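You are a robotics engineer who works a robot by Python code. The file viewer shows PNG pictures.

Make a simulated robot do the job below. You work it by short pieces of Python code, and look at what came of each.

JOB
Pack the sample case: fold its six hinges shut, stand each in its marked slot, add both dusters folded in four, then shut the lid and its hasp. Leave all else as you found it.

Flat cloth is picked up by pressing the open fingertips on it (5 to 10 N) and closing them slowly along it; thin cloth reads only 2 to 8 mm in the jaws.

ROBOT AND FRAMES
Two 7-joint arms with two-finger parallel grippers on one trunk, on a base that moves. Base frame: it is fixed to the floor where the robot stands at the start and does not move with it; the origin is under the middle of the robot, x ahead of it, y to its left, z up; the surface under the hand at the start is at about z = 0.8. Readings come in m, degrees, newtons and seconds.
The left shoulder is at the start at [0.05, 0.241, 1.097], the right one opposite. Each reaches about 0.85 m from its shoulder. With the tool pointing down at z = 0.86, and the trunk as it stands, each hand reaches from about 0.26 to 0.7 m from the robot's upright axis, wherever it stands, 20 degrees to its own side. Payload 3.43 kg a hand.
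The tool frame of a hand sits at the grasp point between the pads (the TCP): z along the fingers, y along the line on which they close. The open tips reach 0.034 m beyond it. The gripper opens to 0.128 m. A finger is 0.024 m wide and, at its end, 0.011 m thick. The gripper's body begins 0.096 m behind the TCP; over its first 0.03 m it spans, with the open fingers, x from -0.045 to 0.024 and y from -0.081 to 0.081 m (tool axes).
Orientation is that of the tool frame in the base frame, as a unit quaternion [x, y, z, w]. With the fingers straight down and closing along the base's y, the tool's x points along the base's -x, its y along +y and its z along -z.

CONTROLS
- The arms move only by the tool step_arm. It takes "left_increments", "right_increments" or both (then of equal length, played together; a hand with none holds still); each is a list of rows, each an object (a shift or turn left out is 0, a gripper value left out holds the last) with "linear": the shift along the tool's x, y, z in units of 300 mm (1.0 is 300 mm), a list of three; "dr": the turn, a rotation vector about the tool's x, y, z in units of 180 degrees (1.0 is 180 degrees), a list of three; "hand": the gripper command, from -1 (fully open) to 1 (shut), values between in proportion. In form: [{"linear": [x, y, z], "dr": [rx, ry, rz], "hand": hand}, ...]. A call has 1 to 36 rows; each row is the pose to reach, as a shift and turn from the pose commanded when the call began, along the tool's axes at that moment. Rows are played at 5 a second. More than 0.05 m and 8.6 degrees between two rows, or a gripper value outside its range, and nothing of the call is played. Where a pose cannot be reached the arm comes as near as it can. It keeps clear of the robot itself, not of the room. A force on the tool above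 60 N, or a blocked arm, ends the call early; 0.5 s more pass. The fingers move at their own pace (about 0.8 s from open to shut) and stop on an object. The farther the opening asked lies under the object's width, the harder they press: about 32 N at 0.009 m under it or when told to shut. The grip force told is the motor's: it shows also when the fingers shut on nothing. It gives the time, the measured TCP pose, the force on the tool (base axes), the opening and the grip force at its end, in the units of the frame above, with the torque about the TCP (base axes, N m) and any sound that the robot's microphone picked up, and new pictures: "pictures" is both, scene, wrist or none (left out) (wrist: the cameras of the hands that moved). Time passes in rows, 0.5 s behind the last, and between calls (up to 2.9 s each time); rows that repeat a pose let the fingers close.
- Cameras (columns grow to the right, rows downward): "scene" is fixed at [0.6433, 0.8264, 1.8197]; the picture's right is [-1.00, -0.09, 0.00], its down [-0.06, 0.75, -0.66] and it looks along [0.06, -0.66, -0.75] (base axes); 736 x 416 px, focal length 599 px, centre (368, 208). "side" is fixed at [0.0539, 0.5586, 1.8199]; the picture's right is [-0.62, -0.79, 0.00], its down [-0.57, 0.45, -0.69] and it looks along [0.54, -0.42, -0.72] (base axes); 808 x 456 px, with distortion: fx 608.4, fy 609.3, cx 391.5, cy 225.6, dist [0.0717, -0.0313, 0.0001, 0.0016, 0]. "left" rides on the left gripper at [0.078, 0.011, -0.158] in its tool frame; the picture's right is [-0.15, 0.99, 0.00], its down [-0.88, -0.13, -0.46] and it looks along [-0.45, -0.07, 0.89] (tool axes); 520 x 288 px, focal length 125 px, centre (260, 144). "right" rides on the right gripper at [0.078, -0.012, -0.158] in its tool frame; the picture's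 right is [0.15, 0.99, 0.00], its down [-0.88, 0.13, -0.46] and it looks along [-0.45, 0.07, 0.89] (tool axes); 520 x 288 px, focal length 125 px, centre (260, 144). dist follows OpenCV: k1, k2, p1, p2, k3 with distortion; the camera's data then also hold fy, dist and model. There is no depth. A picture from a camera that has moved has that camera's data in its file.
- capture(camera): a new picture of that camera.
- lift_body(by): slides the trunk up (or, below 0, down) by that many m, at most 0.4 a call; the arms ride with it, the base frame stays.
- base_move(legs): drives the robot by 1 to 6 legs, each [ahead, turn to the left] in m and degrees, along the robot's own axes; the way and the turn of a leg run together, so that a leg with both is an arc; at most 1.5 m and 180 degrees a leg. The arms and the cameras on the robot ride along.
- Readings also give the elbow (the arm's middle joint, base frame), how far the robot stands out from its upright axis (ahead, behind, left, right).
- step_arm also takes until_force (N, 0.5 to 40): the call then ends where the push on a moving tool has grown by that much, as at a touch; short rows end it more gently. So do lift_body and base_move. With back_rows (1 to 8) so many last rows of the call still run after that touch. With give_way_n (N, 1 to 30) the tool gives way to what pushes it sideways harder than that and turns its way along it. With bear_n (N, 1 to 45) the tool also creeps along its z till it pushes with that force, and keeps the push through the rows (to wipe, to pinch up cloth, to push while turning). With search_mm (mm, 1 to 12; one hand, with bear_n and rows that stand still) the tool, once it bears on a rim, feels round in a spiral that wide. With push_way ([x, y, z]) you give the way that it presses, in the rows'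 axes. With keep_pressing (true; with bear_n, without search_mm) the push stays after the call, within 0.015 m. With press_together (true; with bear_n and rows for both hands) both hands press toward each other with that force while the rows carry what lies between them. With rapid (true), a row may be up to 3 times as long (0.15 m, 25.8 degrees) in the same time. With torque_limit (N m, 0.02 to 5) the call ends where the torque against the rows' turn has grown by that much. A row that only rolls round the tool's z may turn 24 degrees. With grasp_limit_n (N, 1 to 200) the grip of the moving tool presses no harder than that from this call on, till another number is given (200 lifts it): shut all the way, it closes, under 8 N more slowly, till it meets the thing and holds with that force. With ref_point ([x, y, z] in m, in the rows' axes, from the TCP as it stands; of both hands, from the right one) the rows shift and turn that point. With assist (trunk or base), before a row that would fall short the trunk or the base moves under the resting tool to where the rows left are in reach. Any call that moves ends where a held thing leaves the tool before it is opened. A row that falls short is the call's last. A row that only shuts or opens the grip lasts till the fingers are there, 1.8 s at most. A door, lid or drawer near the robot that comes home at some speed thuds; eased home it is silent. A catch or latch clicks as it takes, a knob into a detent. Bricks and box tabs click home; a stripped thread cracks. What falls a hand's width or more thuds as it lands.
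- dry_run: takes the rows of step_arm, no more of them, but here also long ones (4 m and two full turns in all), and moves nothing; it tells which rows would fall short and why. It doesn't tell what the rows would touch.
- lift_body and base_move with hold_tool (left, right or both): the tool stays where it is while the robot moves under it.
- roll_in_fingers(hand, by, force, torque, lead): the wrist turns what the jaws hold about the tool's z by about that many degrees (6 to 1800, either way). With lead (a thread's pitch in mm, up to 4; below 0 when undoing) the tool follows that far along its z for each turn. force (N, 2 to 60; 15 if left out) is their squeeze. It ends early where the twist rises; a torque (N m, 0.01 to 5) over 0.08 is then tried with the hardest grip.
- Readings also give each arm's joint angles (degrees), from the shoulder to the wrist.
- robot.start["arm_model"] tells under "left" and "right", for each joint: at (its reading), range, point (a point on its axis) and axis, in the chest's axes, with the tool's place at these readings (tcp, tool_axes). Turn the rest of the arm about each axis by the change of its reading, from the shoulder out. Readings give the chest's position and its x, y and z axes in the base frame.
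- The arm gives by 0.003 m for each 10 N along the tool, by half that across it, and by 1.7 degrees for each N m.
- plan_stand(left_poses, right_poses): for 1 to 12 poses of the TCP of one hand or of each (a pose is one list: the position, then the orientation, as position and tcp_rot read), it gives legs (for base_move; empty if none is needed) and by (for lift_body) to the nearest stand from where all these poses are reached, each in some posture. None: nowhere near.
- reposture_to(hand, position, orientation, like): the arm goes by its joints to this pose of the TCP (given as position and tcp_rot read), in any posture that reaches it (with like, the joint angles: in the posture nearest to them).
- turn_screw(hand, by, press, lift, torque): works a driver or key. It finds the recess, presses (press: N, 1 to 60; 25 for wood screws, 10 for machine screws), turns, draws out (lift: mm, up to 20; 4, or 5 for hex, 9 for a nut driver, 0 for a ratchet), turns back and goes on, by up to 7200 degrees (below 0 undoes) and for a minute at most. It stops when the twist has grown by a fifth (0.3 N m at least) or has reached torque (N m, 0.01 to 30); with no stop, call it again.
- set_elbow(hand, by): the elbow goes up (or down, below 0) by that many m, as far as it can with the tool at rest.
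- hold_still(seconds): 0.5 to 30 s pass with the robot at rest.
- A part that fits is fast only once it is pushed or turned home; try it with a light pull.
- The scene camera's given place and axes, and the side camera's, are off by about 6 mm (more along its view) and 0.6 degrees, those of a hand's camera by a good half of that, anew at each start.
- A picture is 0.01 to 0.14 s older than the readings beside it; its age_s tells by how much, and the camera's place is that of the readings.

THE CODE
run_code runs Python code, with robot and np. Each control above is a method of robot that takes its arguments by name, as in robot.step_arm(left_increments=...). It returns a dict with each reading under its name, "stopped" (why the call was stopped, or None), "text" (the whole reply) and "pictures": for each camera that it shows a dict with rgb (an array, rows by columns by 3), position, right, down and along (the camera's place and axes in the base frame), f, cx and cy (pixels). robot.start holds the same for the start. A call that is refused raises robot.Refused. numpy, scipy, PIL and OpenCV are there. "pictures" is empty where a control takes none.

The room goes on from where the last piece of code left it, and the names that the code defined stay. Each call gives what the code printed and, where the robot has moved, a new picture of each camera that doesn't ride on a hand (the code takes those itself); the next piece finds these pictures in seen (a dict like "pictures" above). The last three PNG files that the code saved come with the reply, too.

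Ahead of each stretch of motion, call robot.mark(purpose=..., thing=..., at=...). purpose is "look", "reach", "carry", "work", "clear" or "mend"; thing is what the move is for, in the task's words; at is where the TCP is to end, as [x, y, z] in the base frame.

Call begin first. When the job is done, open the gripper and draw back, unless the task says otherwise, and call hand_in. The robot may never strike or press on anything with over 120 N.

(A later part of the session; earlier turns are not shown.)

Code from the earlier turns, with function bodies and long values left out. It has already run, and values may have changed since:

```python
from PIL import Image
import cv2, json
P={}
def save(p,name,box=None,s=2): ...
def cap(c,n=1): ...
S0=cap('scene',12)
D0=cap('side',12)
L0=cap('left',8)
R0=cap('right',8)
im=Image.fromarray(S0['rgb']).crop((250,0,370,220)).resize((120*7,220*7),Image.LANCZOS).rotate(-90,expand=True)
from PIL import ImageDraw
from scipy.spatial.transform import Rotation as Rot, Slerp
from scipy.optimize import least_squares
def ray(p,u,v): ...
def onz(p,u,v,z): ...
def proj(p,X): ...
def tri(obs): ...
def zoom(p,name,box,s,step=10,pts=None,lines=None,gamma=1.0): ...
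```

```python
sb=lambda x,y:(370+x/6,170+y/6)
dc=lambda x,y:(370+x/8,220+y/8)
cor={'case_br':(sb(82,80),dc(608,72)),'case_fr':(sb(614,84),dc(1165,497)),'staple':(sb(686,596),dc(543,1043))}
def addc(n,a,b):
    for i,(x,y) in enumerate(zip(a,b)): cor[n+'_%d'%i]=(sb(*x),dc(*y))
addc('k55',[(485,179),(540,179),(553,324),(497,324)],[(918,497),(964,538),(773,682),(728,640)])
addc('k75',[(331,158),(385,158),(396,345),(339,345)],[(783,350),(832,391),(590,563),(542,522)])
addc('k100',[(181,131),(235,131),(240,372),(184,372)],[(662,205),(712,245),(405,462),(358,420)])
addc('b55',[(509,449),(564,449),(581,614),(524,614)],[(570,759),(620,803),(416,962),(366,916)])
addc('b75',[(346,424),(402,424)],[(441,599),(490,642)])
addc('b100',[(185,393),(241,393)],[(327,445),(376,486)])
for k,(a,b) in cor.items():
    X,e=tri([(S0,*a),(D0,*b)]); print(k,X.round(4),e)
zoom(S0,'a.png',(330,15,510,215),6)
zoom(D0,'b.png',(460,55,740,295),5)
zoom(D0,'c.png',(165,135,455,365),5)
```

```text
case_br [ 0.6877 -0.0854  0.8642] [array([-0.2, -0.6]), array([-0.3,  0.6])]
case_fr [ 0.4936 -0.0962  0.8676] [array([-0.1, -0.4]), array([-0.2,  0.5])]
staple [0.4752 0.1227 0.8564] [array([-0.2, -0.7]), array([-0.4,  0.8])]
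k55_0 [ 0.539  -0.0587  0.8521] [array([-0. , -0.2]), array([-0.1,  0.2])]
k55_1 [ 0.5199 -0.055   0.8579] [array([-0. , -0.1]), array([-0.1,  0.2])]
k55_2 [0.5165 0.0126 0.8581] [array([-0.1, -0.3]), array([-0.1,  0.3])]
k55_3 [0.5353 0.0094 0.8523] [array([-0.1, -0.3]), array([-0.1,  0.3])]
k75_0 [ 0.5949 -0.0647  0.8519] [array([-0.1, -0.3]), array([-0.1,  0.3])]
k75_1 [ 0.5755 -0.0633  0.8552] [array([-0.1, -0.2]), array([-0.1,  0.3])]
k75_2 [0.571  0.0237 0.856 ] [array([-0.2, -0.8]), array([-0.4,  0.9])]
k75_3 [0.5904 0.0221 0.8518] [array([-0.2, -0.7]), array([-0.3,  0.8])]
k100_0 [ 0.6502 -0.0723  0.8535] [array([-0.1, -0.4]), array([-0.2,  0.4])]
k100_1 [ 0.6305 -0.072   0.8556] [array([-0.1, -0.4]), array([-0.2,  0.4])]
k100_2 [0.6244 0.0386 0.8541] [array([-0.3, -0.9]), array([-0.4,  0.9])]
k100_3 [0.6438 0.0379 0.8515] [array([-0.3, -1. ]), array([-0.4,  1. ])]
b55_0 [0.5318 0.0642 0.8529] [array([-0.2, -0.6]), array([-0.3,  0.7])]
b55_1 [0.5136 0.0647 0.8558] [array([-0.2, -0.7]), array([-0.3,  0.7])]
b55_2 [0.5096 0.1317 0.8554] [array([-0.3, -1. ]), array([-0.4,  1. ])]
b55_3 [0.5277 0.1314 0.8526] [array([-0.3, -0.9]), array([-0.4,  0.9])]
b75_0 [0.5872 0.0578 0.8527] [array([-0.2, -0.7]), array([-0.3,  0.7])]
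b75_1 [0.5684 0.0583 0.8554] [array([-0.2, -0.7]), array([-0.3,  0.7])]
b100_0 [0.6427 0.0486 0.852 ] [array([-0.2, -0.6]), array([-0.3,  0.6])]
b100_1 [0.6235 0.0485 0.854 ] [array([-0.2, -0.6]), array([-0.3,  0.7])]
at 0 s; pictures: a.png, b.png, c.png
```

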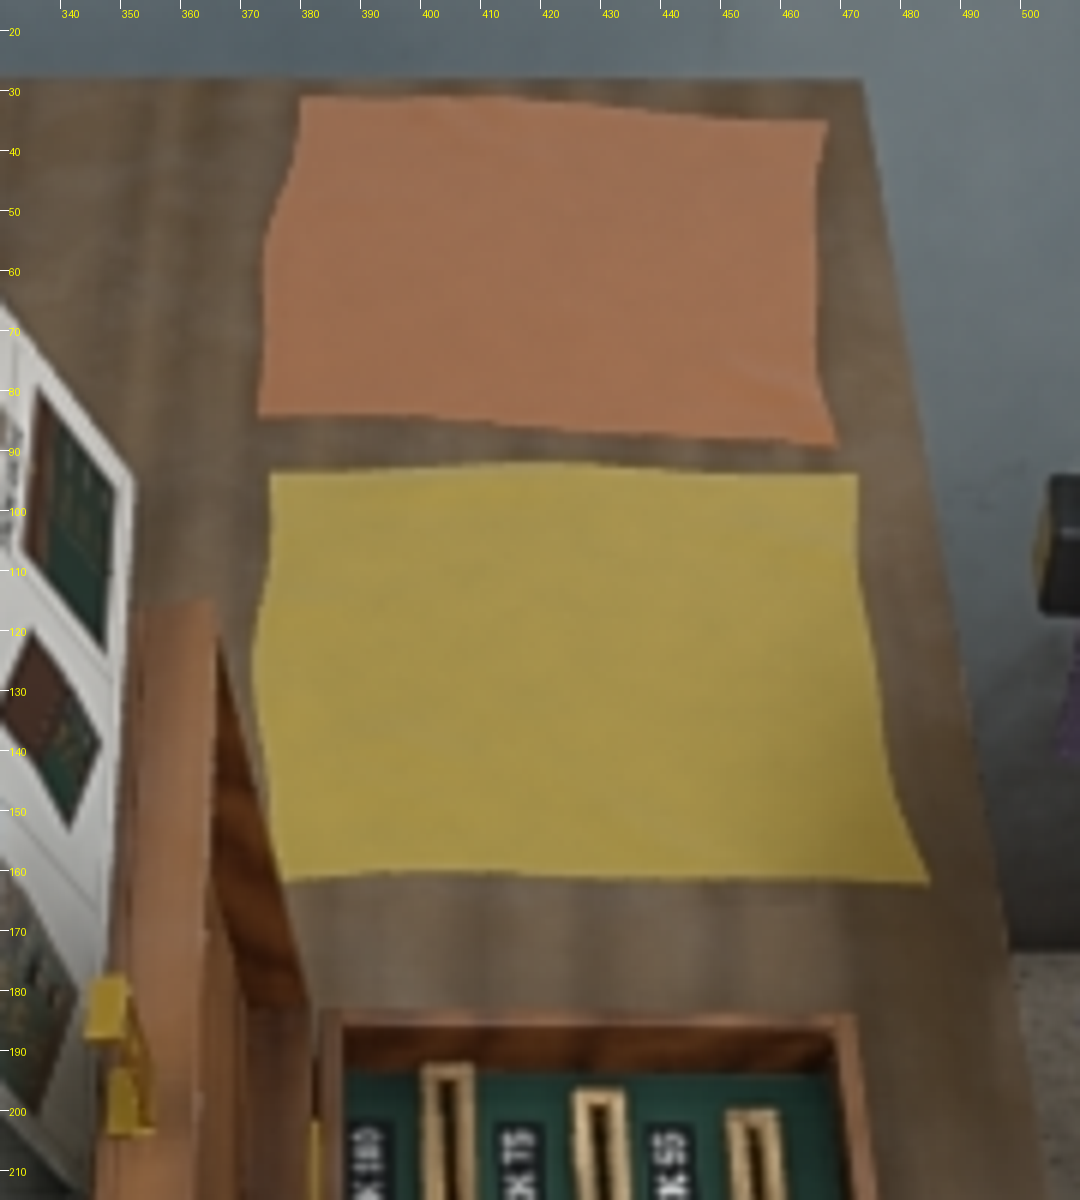

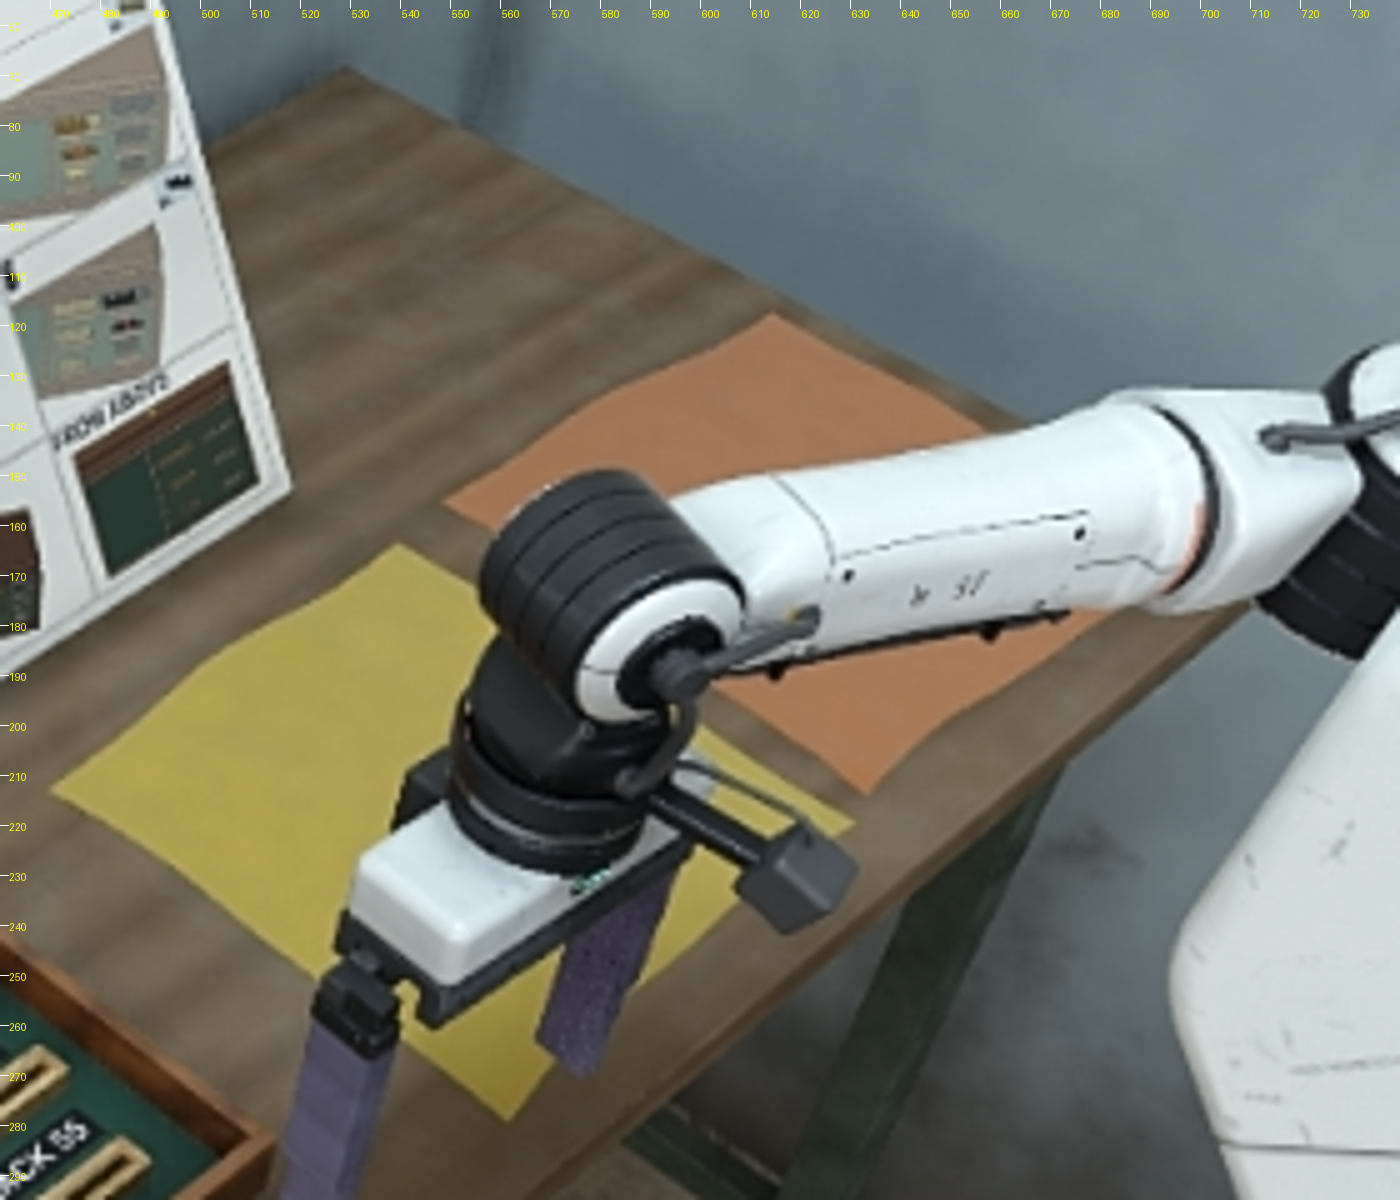

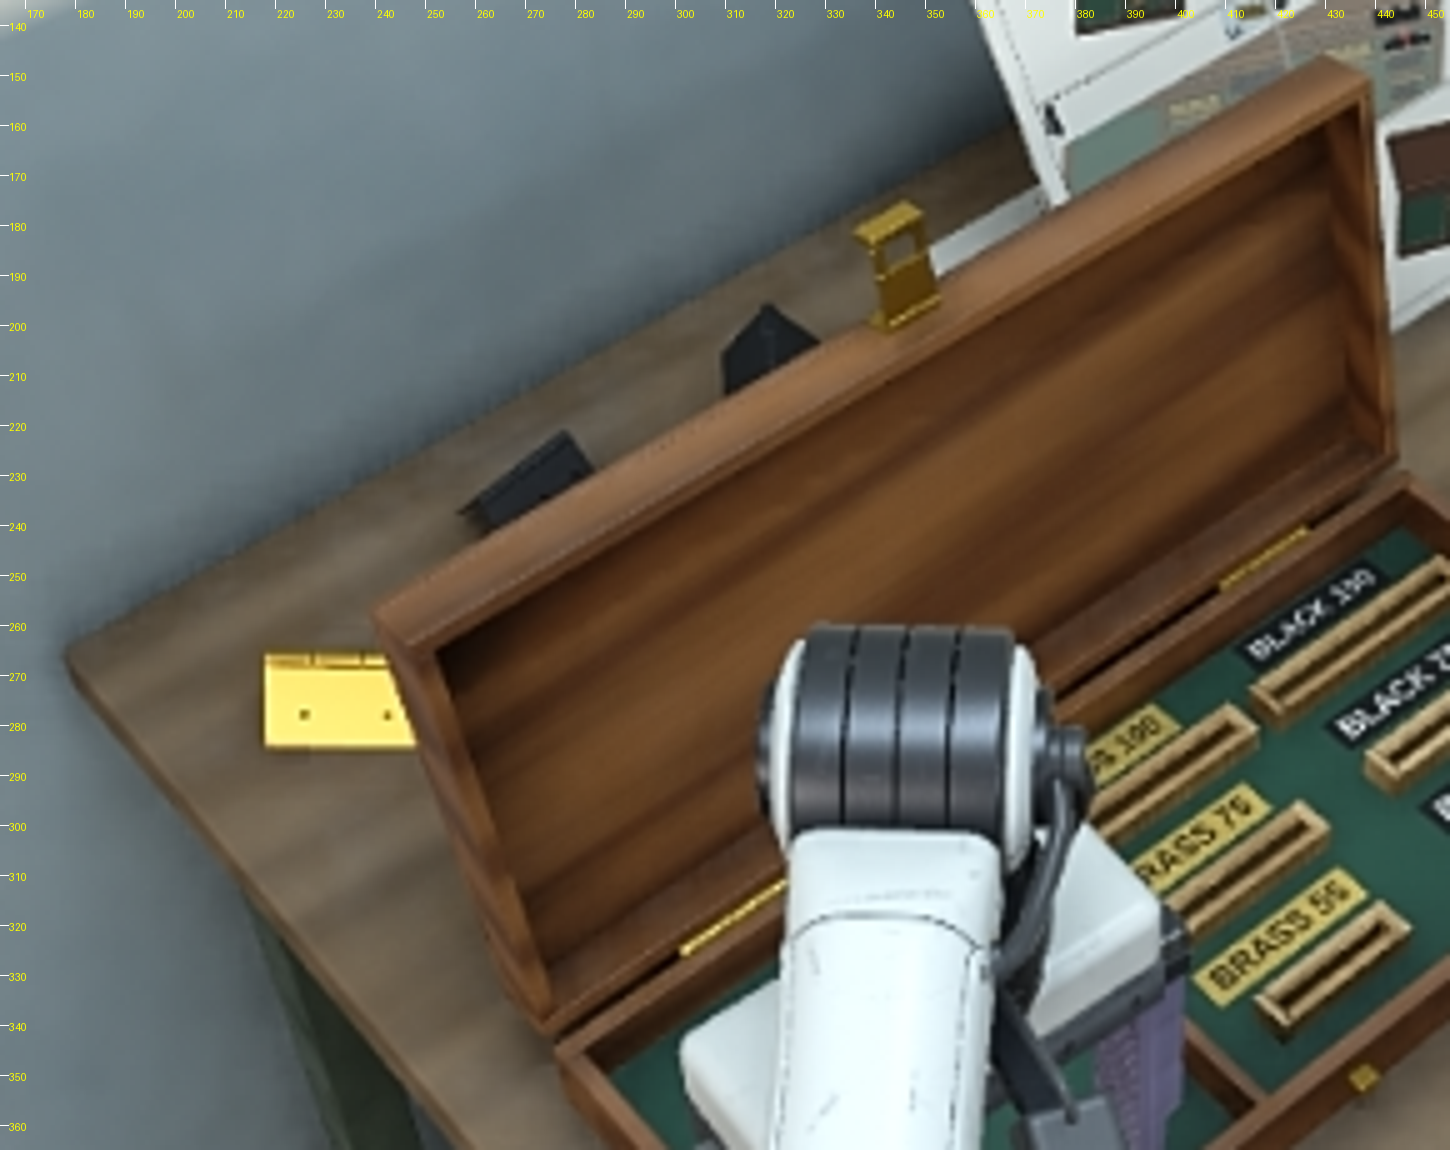

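```python
sa=lambda x,y:(330+x/6,15+y/6)
db=lambda x,y:(460+x/5,55+y/5)
dd=lambda x,y:(165+x/5,135+y/5)
sh=lambda x,y:(225+x/8,220+y/8)
cor.update({
'y_bl':(sa(283,882),db(49,790)),'y_br':(sa(270,473),db(398,542)),'y_fr':(sa(858,474),db(856,823)),'y_fl':(sa(931,885),db(510,1122)),
'o_bl':(sa(257,417),db(441,502)),'o_br':(sa(300,97),db(773,312)),'o_fl':(sa(838,446),db(869,798)),
'lid_tr_in':(sa(213,598),dd(1371,78)),
'lid_tl_out':(sh(922,716),dd(371,610)),
'lid_tl_in':(sh(1075,710),dd(415,640)),
'case_bl':(sb(72,1195),dd(555,1047)),
'tab_bl':((180+57/3,1182/3),dd(64,655)),
'tab_br':((180+294/3,85/3),db(345,65)),
'b100_hole':(sh(303,1135),dd(304,714)),'b100_hole2':(sh(416,1036),dd(387,716)),'b100_c':(sh(280,1226),dd(264,746)),
'hasp_tip_r':(sa(130,975),dd(922,211)),
'hasp_root_l':(sa(155,1133),dd(889,331)),
'card_tr':((180+316/3,20/3),(340+1031/7,25+82/7)),'card_tl':((180+238/3,376/3),(340+62/7,25+568/7)),'card_br':(sa(134,480),db(293,489)),
})
for k,(a,b) in list(cor.items())[23:]:
    X,e=tri([(S0,*a),(D0,*b)]); print(k,X.round(4),e)
zoom(L0,'a.png',(20,80,300,230),5.5)
zoom(R0,'b.png',(230,105,450,215),7)
zoom(R0,'c.png',(0,85,240,215),6)
```

```text
y_bl [ 0.7089 -0.1781  0.8381] [array([-0.2, -0.7]), array([-0.3,  0.7])]
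y_br [ 0.7339 -0.4361  0.8328] [array([-0. , -0.1]), array([-0.1,  0.1])]
y_fr [ 0.4772 -0.4513  0.8354] [array([0.1, 0.5]), array([ 0.2, -0.6])]
y_fl [ 0.4564 -0.1992  0.8349] [array([-0. , -0.1]), array([-0. ,  0.1])]
o_bl [ 0.7429 -0.4775  0.831 ] [array([-0. , -0.1]), array([-0. ,  0.1])]
o_br [ 0.7422 -0.7341  0.8302] [array([0.1, 0.3]), array([ 0.1, -0.4])]
o_fl [ 0.4849 -0.4723  0.8331] [array([0.2, 0.8]), array([ 0.4, -0.9])]
lid_tr_in [ 0.7273 -0.0863  1.0549] [array([-0.1, -0.5]), array([-0.2,  0.5])]
lid_tl_out [0.7265 0.3541 1.0503] [array([-0.6, -2.1]), array([-0.9,  1.8])]
lid_tl_in [0.6984 0.3528 1.0576] [array([-0.9, -3.3]), array([-1.5,  2.9])]
case_bl [0.6612 0.3522 0.8649] [array([-0.7, -2.2]), array([-1.1,  2. ])]
tab_bl [0.9737 0.4085 0.8319] [array([-0.6, -2.7]), array([-1.2,  2. ])]
tab_br [ 1.0486 -0.7323  0.8278] [array([-0.2, -0.7]), array([-0.2,  0.7])]
b100_hole [0.8721 0.3475 0.8464] [array([-0.5, -2.1]), array([-0.9,  1.7])]
b100_hole2 [0.8519 0.3211 0.8448] [array([-0.5, -1.9]), array([-0.8,  1.6])]
b100_c [0.8746 0.3656 0.838 ] [array([-0.5, -1.9]), array([-0.9,  1.5])]
hasp_tip_r [0.7323 0.1239 1.0956] [array([-0.4, -1.8]), array([-0.6,  1.6])]
hasp_root_l [0.7237 0.1472 1.0564] [array([-0.5, -2. ]), array([-0.8,  1.9])]
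card_tr [ 0.9436 -0.4202  1.0843] [array([-0.2, -0.7]), array([-0.2,  0.6])]
card_tl [ 0.9191 -0.0067  1.0845] [array([-0.4, -1.6]), array([-0.5,  1.5])]
card_br [ 0.7924 -0.4232  0.835 ] [array([-0. , -0.1]), array([-0.1,  0.1])]
at 0 s; pictures: a.png, b.png, c.png
```

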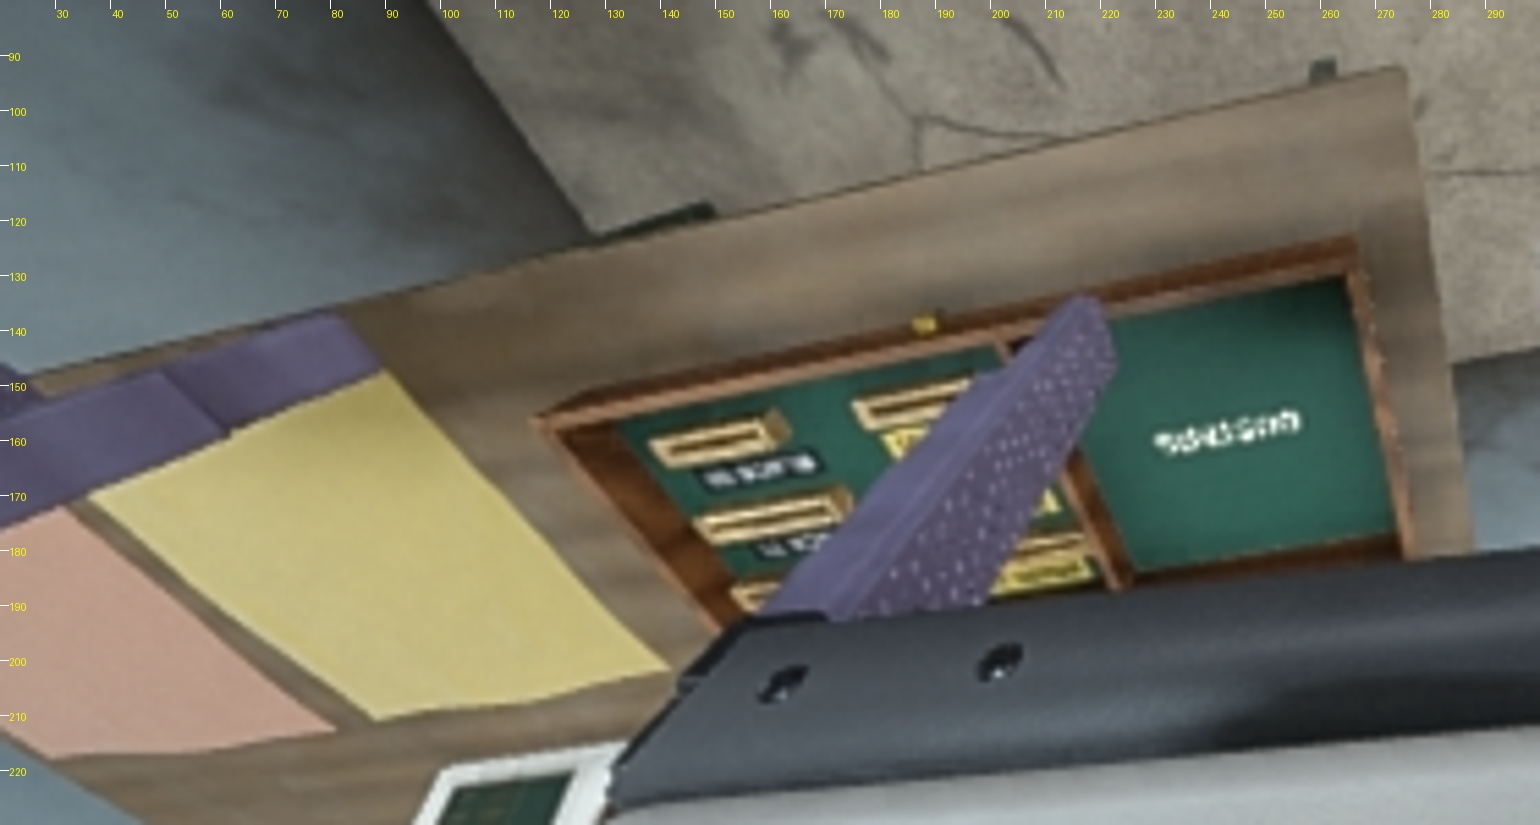

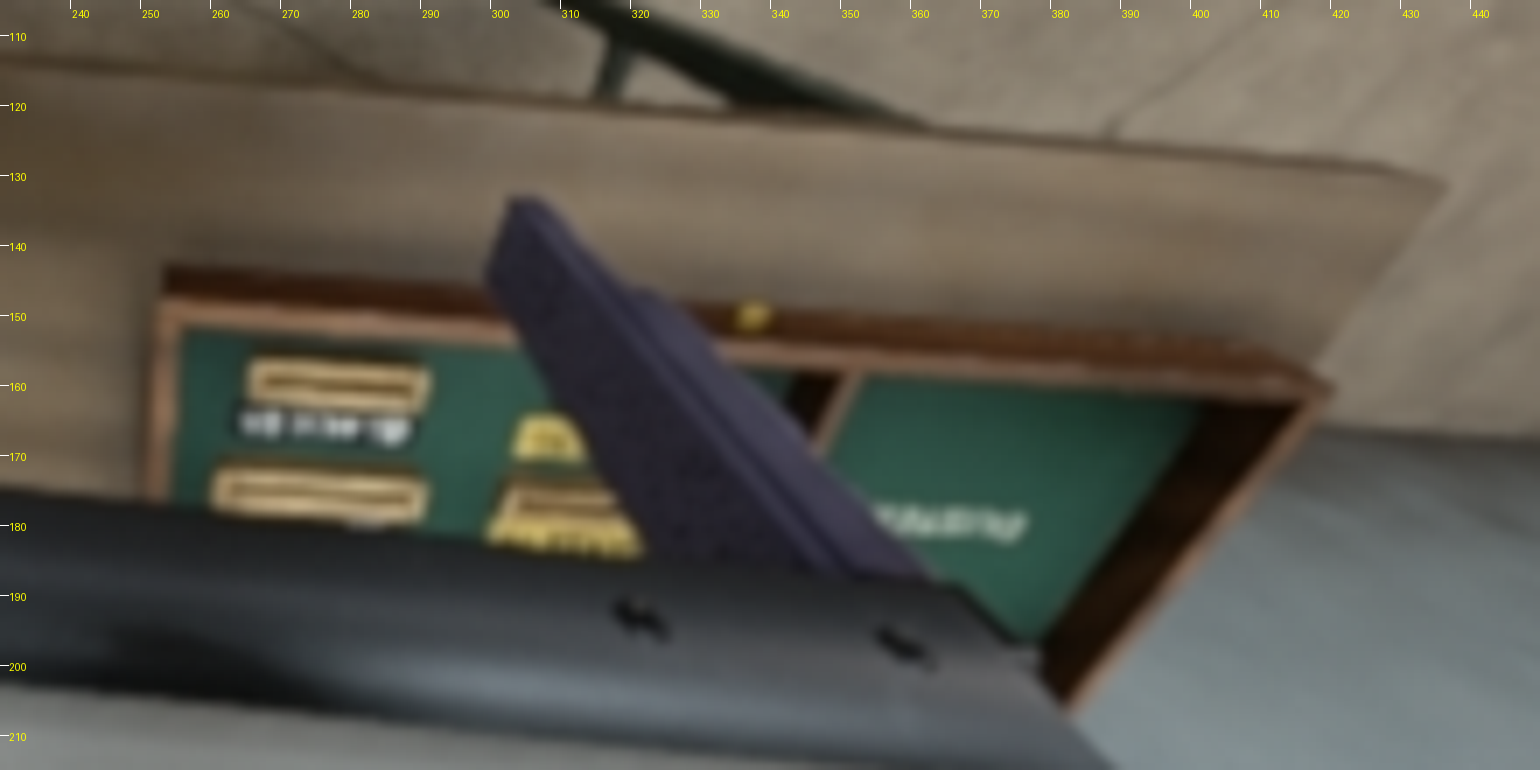

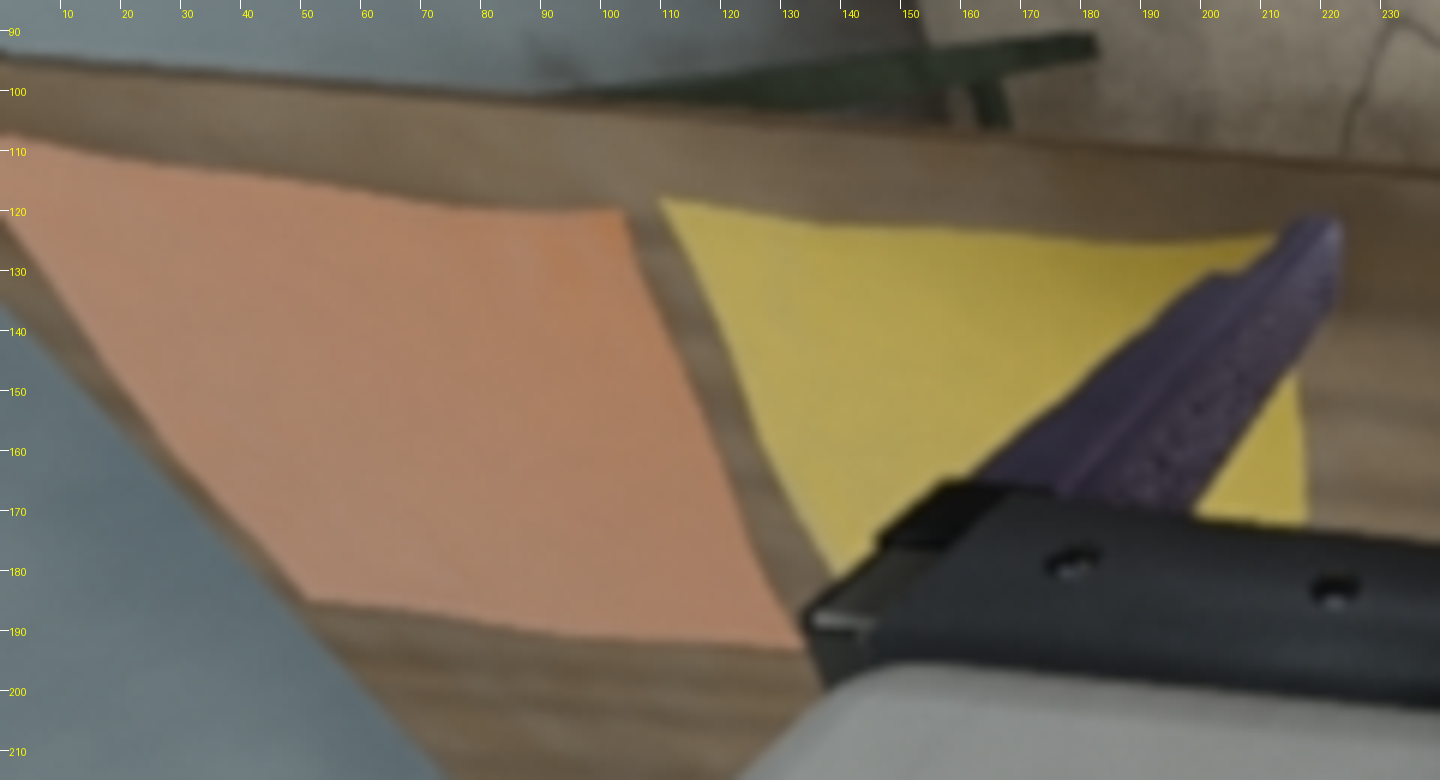

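```python
st=robot.start
def pose(r,h): return np.array(r[h+'_position']),Rot.from_quat(r[h+'_tcp_rot'])
def tips(r,h):
    p,R=pose(r,h); o=r[h+'_opening']/2
    L=[]
    for s in (1,-1):
        L.append([p+R.apply([x,s*y,0.034]) for x,y in [(.012,o),(.012,o+.011),(-.012,o+.011),(-.012,o),(.012,o)]])
    return L
def mosaic(ims,name):
    W=sum(i.width for i in ims); H=max(i.height for i in ims); M=Image.new('RGB',(W,H)); x=0
    for i in ims: M.paste(i,(x,0)); x+=i.width
    M.save(name)
TL=tips(st,'left');TR=tips(st,'right')
mosaic([zoom(S0,None,(500,110,540,200),10,lines=TR,gamma=.7),zoom(S0,None,(505,290,560,385),10,lines=TL,gamma=.7),zoom(D0,None,(505,255,590,320),8,lines=TR,gamma=.7)],'a.png')
mosaic([zoom(L0,None,(195,115,235,165),10,lines=TL,gamma=.7),zoom(L0,None,(290,110,330,160),10,lines=TL,gamma=.7),zoom(R0,None,(195,110,235,160),10,lines=TR,gamma=.7),zoom(R0,None,(290,115,330,165),10,lines=TR,gamma=.7)],'b.png')
zoom(S0,'c.png',(480,150,736,416),4)
print(st['left_position'],st['left_tcp_rot'],st['left_joint angles'])
```

```text
[0.4486, 0.3226, 0.9857] [0.0, 1.0, -0.001, 0.0] [117.7, 59.1, -103.5, 99.3, -74.4, 98.0, -140.3]
at 0 s; pictures: a.png, b.png, c.png
```

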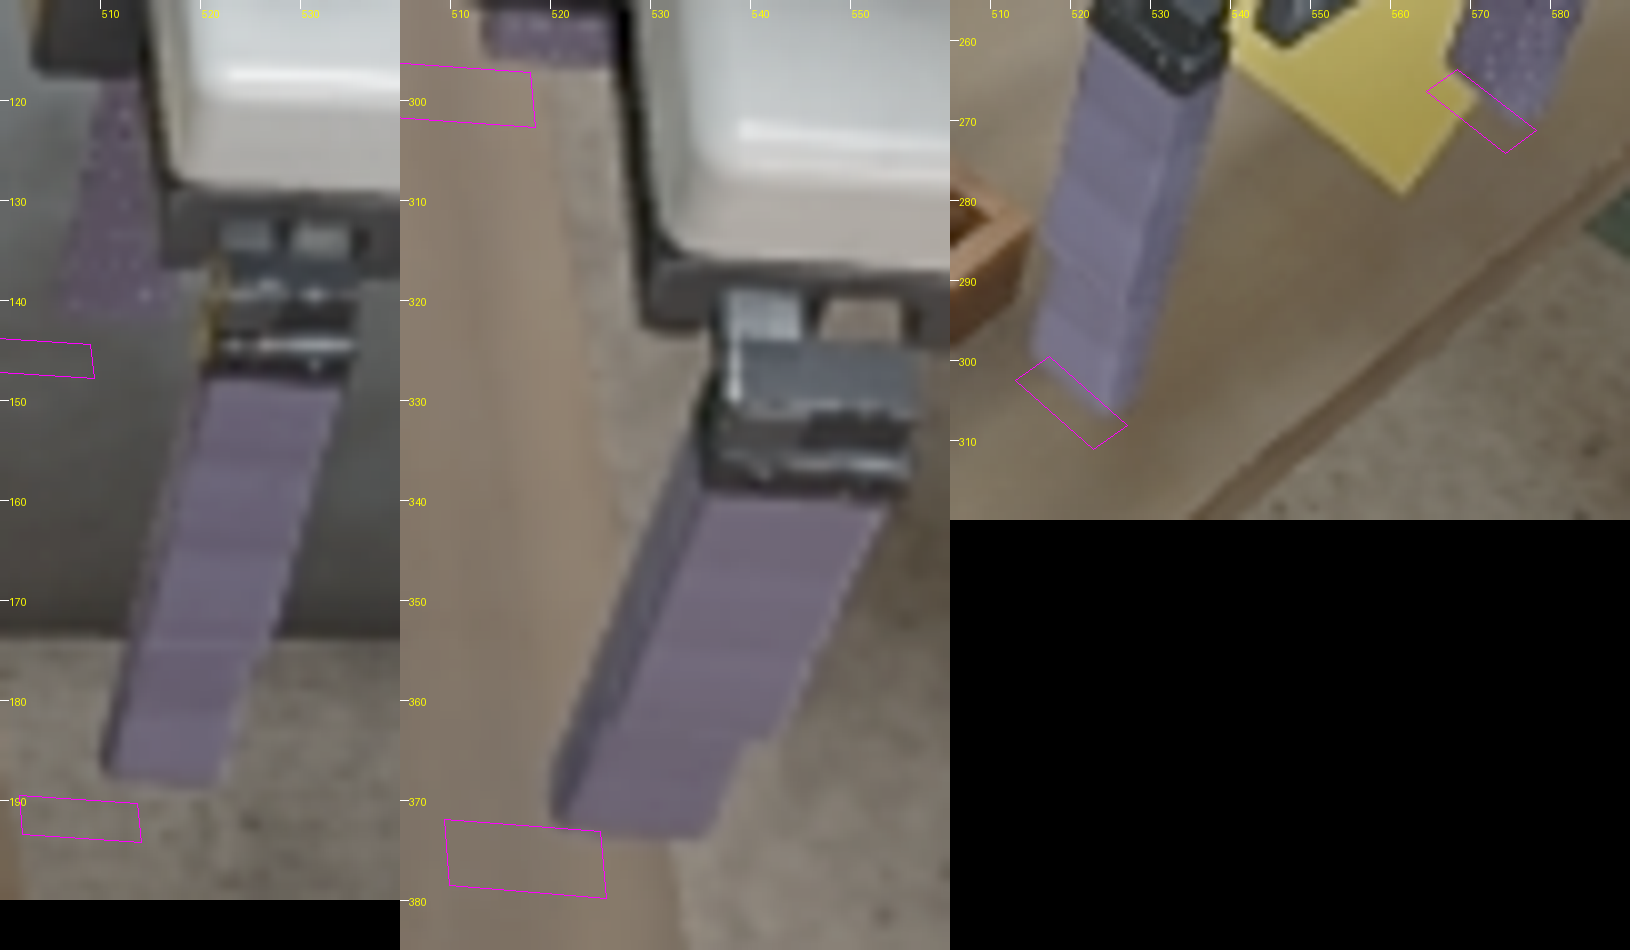

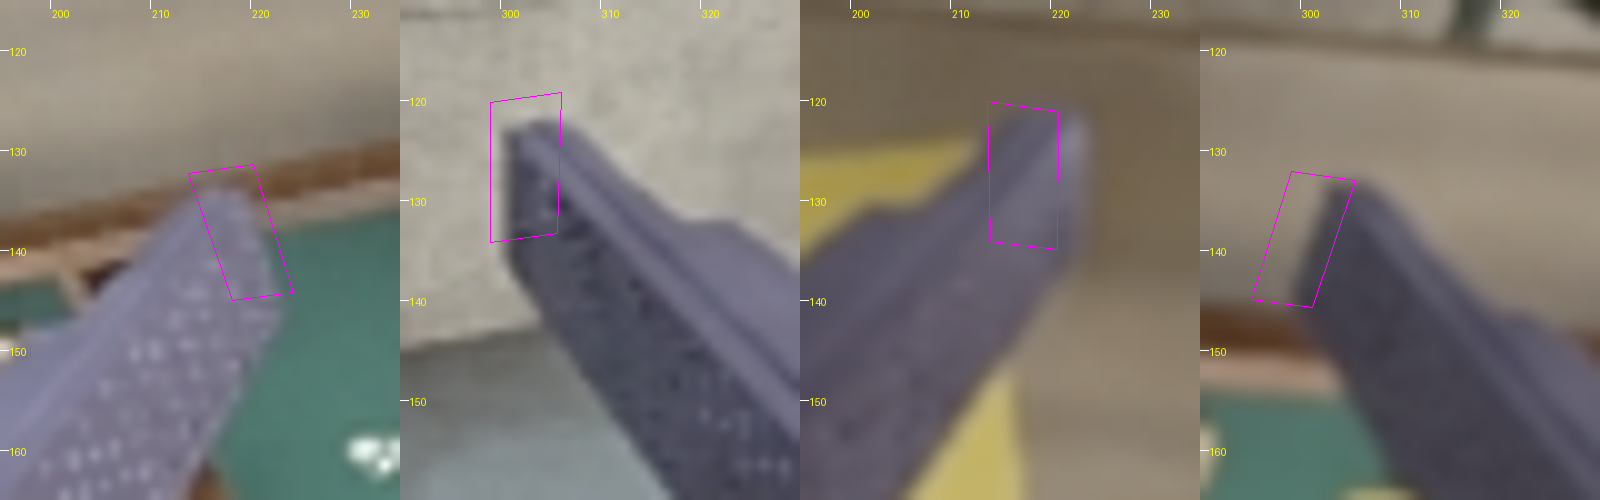

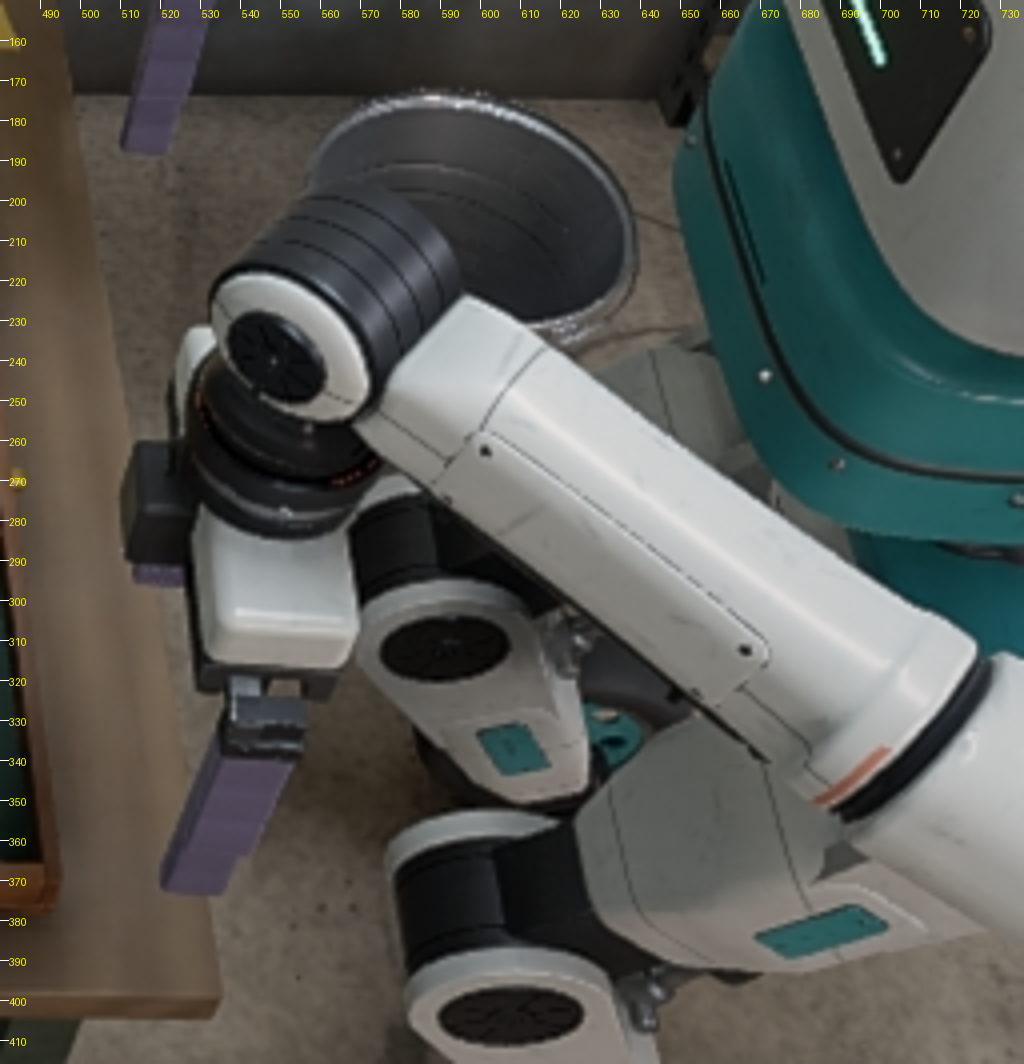

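```python
for p,n in ((S0,'scene'),(D0,'side'),(L0,'left'),(R0,'right')): p['cam']=n
def cap(c,n=1):
    ps=[robot.capture(camera=c) for i in range(n)]
    p=dict(ps[-1]['pictures'][c]); p['rgb']=np.clip(np.mean([q['pictures'][c]['rgb'].astype(float) for q in ps],0)+.5,0,255).astype(np.uint8)
    p['cam']=c
    return p
CAL={c:np.zeros(6) for c in ('scene','side','left','right')}
def fix(p,cal=None):
    c=(cal or CAL)[p['cam']]
    M=np.array([p['right'],p['down'],p['along']]).T
    U,_,Vt=np.linalg.svd(M); M=U@Vt
    q=dict(p); q['position']=p['position']+M@c[:3]
    M2=M@Rot.from_rotvec(c[3:]).as_matrix()
    q['right'],q['down'],q['along']=M2.T
    return q
OBS=[]  # (pic,name,u,v,sig)
for k,(a,b) in cor.items():
    sg=1.2 if k in('lid_tl_in','lid_tl_out','lid_tr_in','hasp_tip_r','hasp_root_l','tab_bl','case_bl') else .4
    OBS+= [(S0,k,*a,sg),(D0,k,*b,sg)]
la=lambda x,y:(20+x/5.5,80+y/5.5); rb=lambda x,y:(230+x/7,105+y/7); rc=lambda x,y:(x/6,85+y/6)
for k,xy in dict(staple=(925,323),case_fr=(530,420),y_bl=(672,668),y_br=(375,720),y_fr=(87,496),o_bl=(340,730),o_br=(48,759),tab_fl=(1406,67),k55_1=(648,440),k55_0=(660,467),k55_2=(762,420),k55_3=(774,447),card_br=(440,771),case_fl=(1362,262)).items(): OBS.append((L0,k,*la(*xy),.5))
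for k,xy in dict(staple=(753,316),case_fr=(160,297),case_fl=(1337,387),tab_fl=(1451,185),k55_1=(250,358),k55_0=(245,402),k55_2=(432,369),k55_3=(424,413),k75_1=(217,466),k75_0=(208,510),k75_2=(430,479),k75_3=(421,523)).items(): OBS.append((R0,k,*rb(*xy),.5))
for k,xy in dict(y_fr=(659,196),o_fl=(625,210),o_br=(305,600)).items(): OBS.append((R0,k,*rc(*xy),.5))
OBS+=[(S0,'case_fl',*sb(752,1200),.6),(S0,'tab_fl',480+221/4,150+997/4,.6)]
pl,Rl=pose(st,'left');pr,Rr=pose(st,'right')
FIXOBS=[(S0,pr+Rr.apply([0,.072,.034]),516.3,188.7,.8),(S0,pr+Rr.apply([0,-.064,.034]),511.2,141.8,.8),(S0,pl+Rl.apply([0,.072,.034]),528.6,373.7,.8),
 (D0,pr+Rr.apply([0,.072,.034]),519.7,303.9,.8),(D0,pr+Rr.apply([0,-.064,.034]),571.4,267,.8),
 (L0,pl+Rl.apply([0,-.064,.034]),221.5,140,.8),(L0,pl+Rl.apply([0,.064,.034]),300.2,129.3,.8),(R0,pr+Rr.apply([0,-.064,.034]),223.5,128.8,.8),(R0,pr+Rr.apply([0,.064,.034]),301,138.5,.8)]
ONT=['y_bl','y_br','y_fr','y_fl','o_bl','o_br','o_fl','tab_bl','tab_br','tab_fl','b100_c']
PT={}
def BA(extra=None,verbose=True):
    global ZT
    names=sorted({o[1] for o in OBS}); cams=list(CAL)
    for n in names:
        if n not in PT:
            ob=[(fix(o[0]),o[2],o[3]) for o in OBS if o[1]==n]
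            PT[n]=tri(ob)[0] if len(ob)>1 else onz(*ob[0],0.83)
    idx={n:i for i,n in enumerate(names)}
    pics={id(o[0]):o[0] for o in OBS+FIXOBS}
    grp={k:[o for o in OBS if id(o[0])==k] for k in pics}
    def res(x):
        cal={c:x[6*i:6*i+6] for i,c in enumerate(cams)}; zt=x[24]; X=x[25:].reshape(-1,3); r=[]
        F={k:fix(p,cal) for k,p in pics.items()}
        for k,g in grp.items():
            if g:
                uv=np.array([o[2:5] for o in g]); r.append(((proj(F[k],X[[idx[o[1]] for o in g]])-uv[:,:2])/uv[:,2:]).ravel())
        for p,Y,u,v,s in FIXOBS: r.append((proj(F[id(p)],Y)[0]-[u,v])/s)
        for c in cams:
            s=(.005,.005,.008,.008,.008,.008) if c in('scene','side') else (.0025,.0025,.004,.005,.005,.005)
            r.append(cal[c]/s)
        r.append([(X[idx[n],2]-zt-(0.0015 if n[:2] in('y_','o_') else 0))/.001 for n in ONT if n in idx])
        if extra: r.append(extra({n:X[i] for n,i in idx.items()},zt))
        return np.concatenate(r)
    x0=np.concatenate([CAL[c] for c in cams]+[[0.83]]+[PT[n] for n in names])
    s=least_squares(res,x0,loss='soft_l1',x_scale=0.001)
    x=s.x
    for i,c in enumerate(cams): CAL[c]=x[6*i:6*i+6].copy()
    ZT=x[24]
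    for n in names: PT[n]=x[25:].reshape(-1,3)[idx[n]].copy()
    if verbose:
        print('rms',np.sqrt(np.mean(s.fun**2)),'ZT',ZT)
        for c in cams: print(c,(CAL[c][:3]*1000).round(1),np.degrees(CAL[c][3:]).round(2))
        for o in OBS:
            e=proj(fix(o[0]),PT[o[1]])[0]-o[2:4]
            if np.abs(e).max()>2.2*o[4]: print('res',o[0]['cam'],o[1],e.round(1))
        print([ (o[0]['cam'],(proj(fix(o[0]),o[1])[0]-o[2:4]).round(1)) for o in FIXOBS])
BA()
for n in sorted(PT): print(n,PT[n].round(4))
```

```text
rms 1.9375999883738486 ZT 0.7997982234370116
scene [-8.9  0.7  4.7] [-0.34 -0.28  0.34]
side [-0.8  5.3  6.6] [-0.14 -0.04 -0.33]
left [ 0.1 -1.7  2.3] [ 0.31 -0.28 -0.11]
right [-5.4  0.3  0.6] [ 0.06 -0.02  0.14]
res left y_fr [-12.2  -9.8]
res left k55_0 [1.5 0. ]
[('scene', array([-0.3, -0.8])), ('scene', array([0.1, 0.6])), ('scene', array([-0.5, -0.5])), ('side', array([ 0.6, -1.1])), ('side', array([-0.3,  0.2])), ('left', array([ 1.1, -0.4])), ('left', array([-0. , -0.2])), ('right', array([ 0.5, -0.6])), ('right', array([-0.6,  0. ]))]
b100_0 [0.6572 0.0364 0.8189]
b100_1 [0.6376 0.0362 0.8209]
b100_c [0.8963 0.3593 0.8003]
b100_hole [0.8928 0.3416 0.8113]
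b100_hole2 [0.872  0.3145 0.81  ]
b55_0 [0.5439 0.0517 0.819 ]
b55_1 [0.5253 0.0522 0.8219]
b55_2 [0.521  0.1204 0.8213]
b55_3 [0.5396 0.1203 0.8184]
b75_0 [0.6005 0.0455 0.8192]
b75_1 [0.5813 0.0459 0.8219]
card_br [ 0.8091 -0.4408  0.8058]
card_tl [ 0.936  -0.0154  1.0625]
card_tr [ 0.9598 -0.4322  1.0637]
case_bl [0.6761 0.3463 0.8303]
case_br [ 0.7031 -0.0996  0.8326]
case_fl [0.4784 0.3353 0.8347]
case_fr [ 0.5049 -0.1123  0.8335]
hasp_root_l [0.7382 0.1391 1.0317]
hasp_tip_r [0.7466 0.1159 1.0724]
k100_0 [ 0.6649 -0.0866  0.8212]
k100_1 [ 0.6447 -0.0864  0.8231]
k100_2 [0.6386 0.0261 0.8211]
k100_3 [0.6583 0.0255 0.8185]
k55_0 [ 0.5511 -0.0727  0.8205]
k55_1 [ 0.5322 -0.0726  0.8214]
k55_2 [ 0.5284 -0.0022  0.8222]
k55_3 [ 0.5463 -0.0019  0.8222]
k75_0 [ 0.6086 -0.079   0.8198]
k75_1 [ 0.5887 -0.0787  0.8211]
k75_2 [0.5837 0.0106 0.8223]
k75_3 [0.6033 0.0117 0.8217]
lid_tl_in [0.7124 0.3478 1.0313]
lid_tl_out [0.7413 0.3492 1.0241]
lid_tr_in [ 0.7417 -0.0975  1.0311]
o_bl [ 0.759  -0.4964  0.801 ]
o_br [ 0.7577 -0.7559  0.8014]
o_fl [ 0.4965 -0.4924  0.8011]
staple [0.4857 0.1113 0.8221]
tab_bl [0.9957 0.4053 0.7997]
tab_br [ 1.0691 -0.7522  0.7999]
tab_fl [0.4038 0.3674 0.7998]
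y_bl [ 0.7269 -0.1971  0.8018]
y_br [ 0.7502 -0.456   0.8015]
y_fl [ 0.4671 -0.2171  0.8011]
y_fr [ 0.4892 -0.4748  0.8009]
at 0 s; pictures: none, as the robot has not moved
```

```python
OBS=[o for o in OBS if not(o[0] is L0 and o[1]=='y_fr')]
BA(verbose=False)
S=fix(S0);D=fix(D0)
H0={'k100':dict(r=[(236,105),(527,282)],n=[(187,237),(478,410)],f=[(305,117),(594,284)]),
'k55':dict(r=[(171,485),(172,670)],n=[(113,540),(114,721)],f=[(246,521),(256,704)]),
'k75':dict(r=[(697,412),(905,572)],n=[(638,517),(848,692)],f=[(752,420)]),
'b100':dict(r=[(523,810),(190,1100)],n=[(604,938),(280,1226)],f=[(468,815),(143,1091)]),
'b55':dict(r=[(910,1100)],n=[(968,1198),(1080,1104)],f=[(872,1091)]),
'b75':dict(r=[(808,152)],n=[(800,285),(942,300)],f=[])}
for k,h in H0.items():
    n=[onz(S,*sh(*q),0.801) for q in h['n']]; f=[onz(S,*sh(*q),0.801) for q in h['f']]
    print(k,'near',np.round(n,4)[:,:2].tolist(),'far',[np.round(q[:2],4).tolist() for q in f],'len',np.linalg.norm(n[1]-n[0]).round(4),'yaw',np.degrees(np.arctan2(*(n[1]-n[0])[1::-1])).round(1))
    for i in range(len(f)):
        m=(n[i]+f[i])/2; o,d=ray(S,*sh(*h['r'][i])); t=((m-o)[:2]@d[:2])/(d[:2]@d[:2]); X=o+t*d
        print('   spread',np.linalg.norm(n[i]-f[i]).round(4),'mid',m.round(4),'ridge',X.round(4))
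print('lid')
for nm,a,b in [('tl_out',sh(922,716),dd(371,610)),('tl_in',sh(1075,710),dd(400,650)),('tr_out',sa(133,603),dd(1325,55))]:
    print(nm,tri([(S,*a),(D,*b)]))
print('bin',tri([(S,598,204),(fix(L0),232/3,85/3)]))
print('wall right base',onz(S,520,174,0),onz(S,640,175,0), 'shelf leg',onz(S,650,181,0))
print('table legs',onz(fix(R0),180,93,0),onz(fix(R0),308,103,0),onz(fix(L0),260,92,0),onz(fix(L0),148,118,0),onz(D,603,342,0))
zoom(S0,'a.png',(325,100,400,385),5,gamma=.7)
```

```text
k100 near [[0.9776, 0.0851], [0.891, 0.134]] far [[0.9544, 0.0427], [0.8676, 0.0919]] len 0.0994 yaw 150.6
   spread 0.0483 mid [0.966  0.0639 0.801 ] ridge [0.9644 0.0633 0.831 ]
   spread 0.0481 mid [0.8793 0.1129 0.801 ] ridge [0.8789 0.1128 0.829 ]
k55 near [[0.9758, 0.1805], [0.9637, 0.2323]] far [[0.9435, 0.1722], [0.93, 0.2247]] len 0.0531 yaw 103.1
   spread 0.0333 mid [0.9596 0.1764 0.801 ] ridge [0.9587 0.1759 0.8208]
   spread 0.0345 mid [0.9469 0.2285 0.801 ] ridge [0.9469 0.2285 0.8205]
k75 near [[0.8449, 0.1632], [0.7856, 0.2097]] far [[0.8203, 0.1315]] len 0.0754 yaw 141.8
   spread 0.0401 mid [0.8326 0.1473 0.801 ] ridge [0.8304 0.1467 0.8253]
b100 near [[0.8348, 0.2812], [0.8965, 0.3592]] far [[0.8727, 0.2511], [0.9349, 0.3288]] len 0.0994 yaw 51.6
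   spread 0.0484 mid [0.8537 0.2662 0.801 ] ridge [0.8535 0.2661 0.8316]
   spread 0.0489 mid [0.9157 0.344  0.801 ] ridge [0.9159 0.3441 0.8296]
b55 near [[0.7419, 0.3398], [0.7187, 0.3146]] far [[0.7668, 0.3153]] len 0.0342 yaw -132.7
   spread 0.035 mid [0.7544 0.3275 0.801 ] ridge [0.7556 0.3278 0.823 ]
b75 near [[0.8136, 0.0879], [0.7759, 0.0898]] far [] len 0.0377 yaw 177.1
lid
tl_out (array([0.74177744, 0.34944378, 1.02436702]), [array([0. , 0.1]), array([ 0.1, -0.1])])
tl_in (array([0.71187797, 0.35247397, 1.03461131]), [array([0.1, 0.4]), array([ 0.2, -0.4])])
tr_out (array([ 0.76861761, -0.09665035,  1.02708984]), [array([0.2, 0.7]), array([ 0.2, -0.7])])
bin (array([ 0.00883312, -0.54768207,  0.31534168]), [array([ 1.3, -0.1]), array([0.9, 1.1])])
wall right base [ 1.76982901e-01 -9.80241340e-01 -2.22044605e-16] [-3.22987943e-01 -1.01320467e+00 -2.22044605e-16] shelf leg [-0.35692876 -0.981108    0.        ]
table legs [ 0.5402541  -0.75248156  0.        ] [0.46485489 0.31762913 0.        ] [0.45752258 0.31703848 0.        ] [ 0.5276066  -0.74560343  0.        ] [ 5.25634069e-01 -7.33797015e-01 -2.22044605e-16]
at 0 s; pictures: a.png
```

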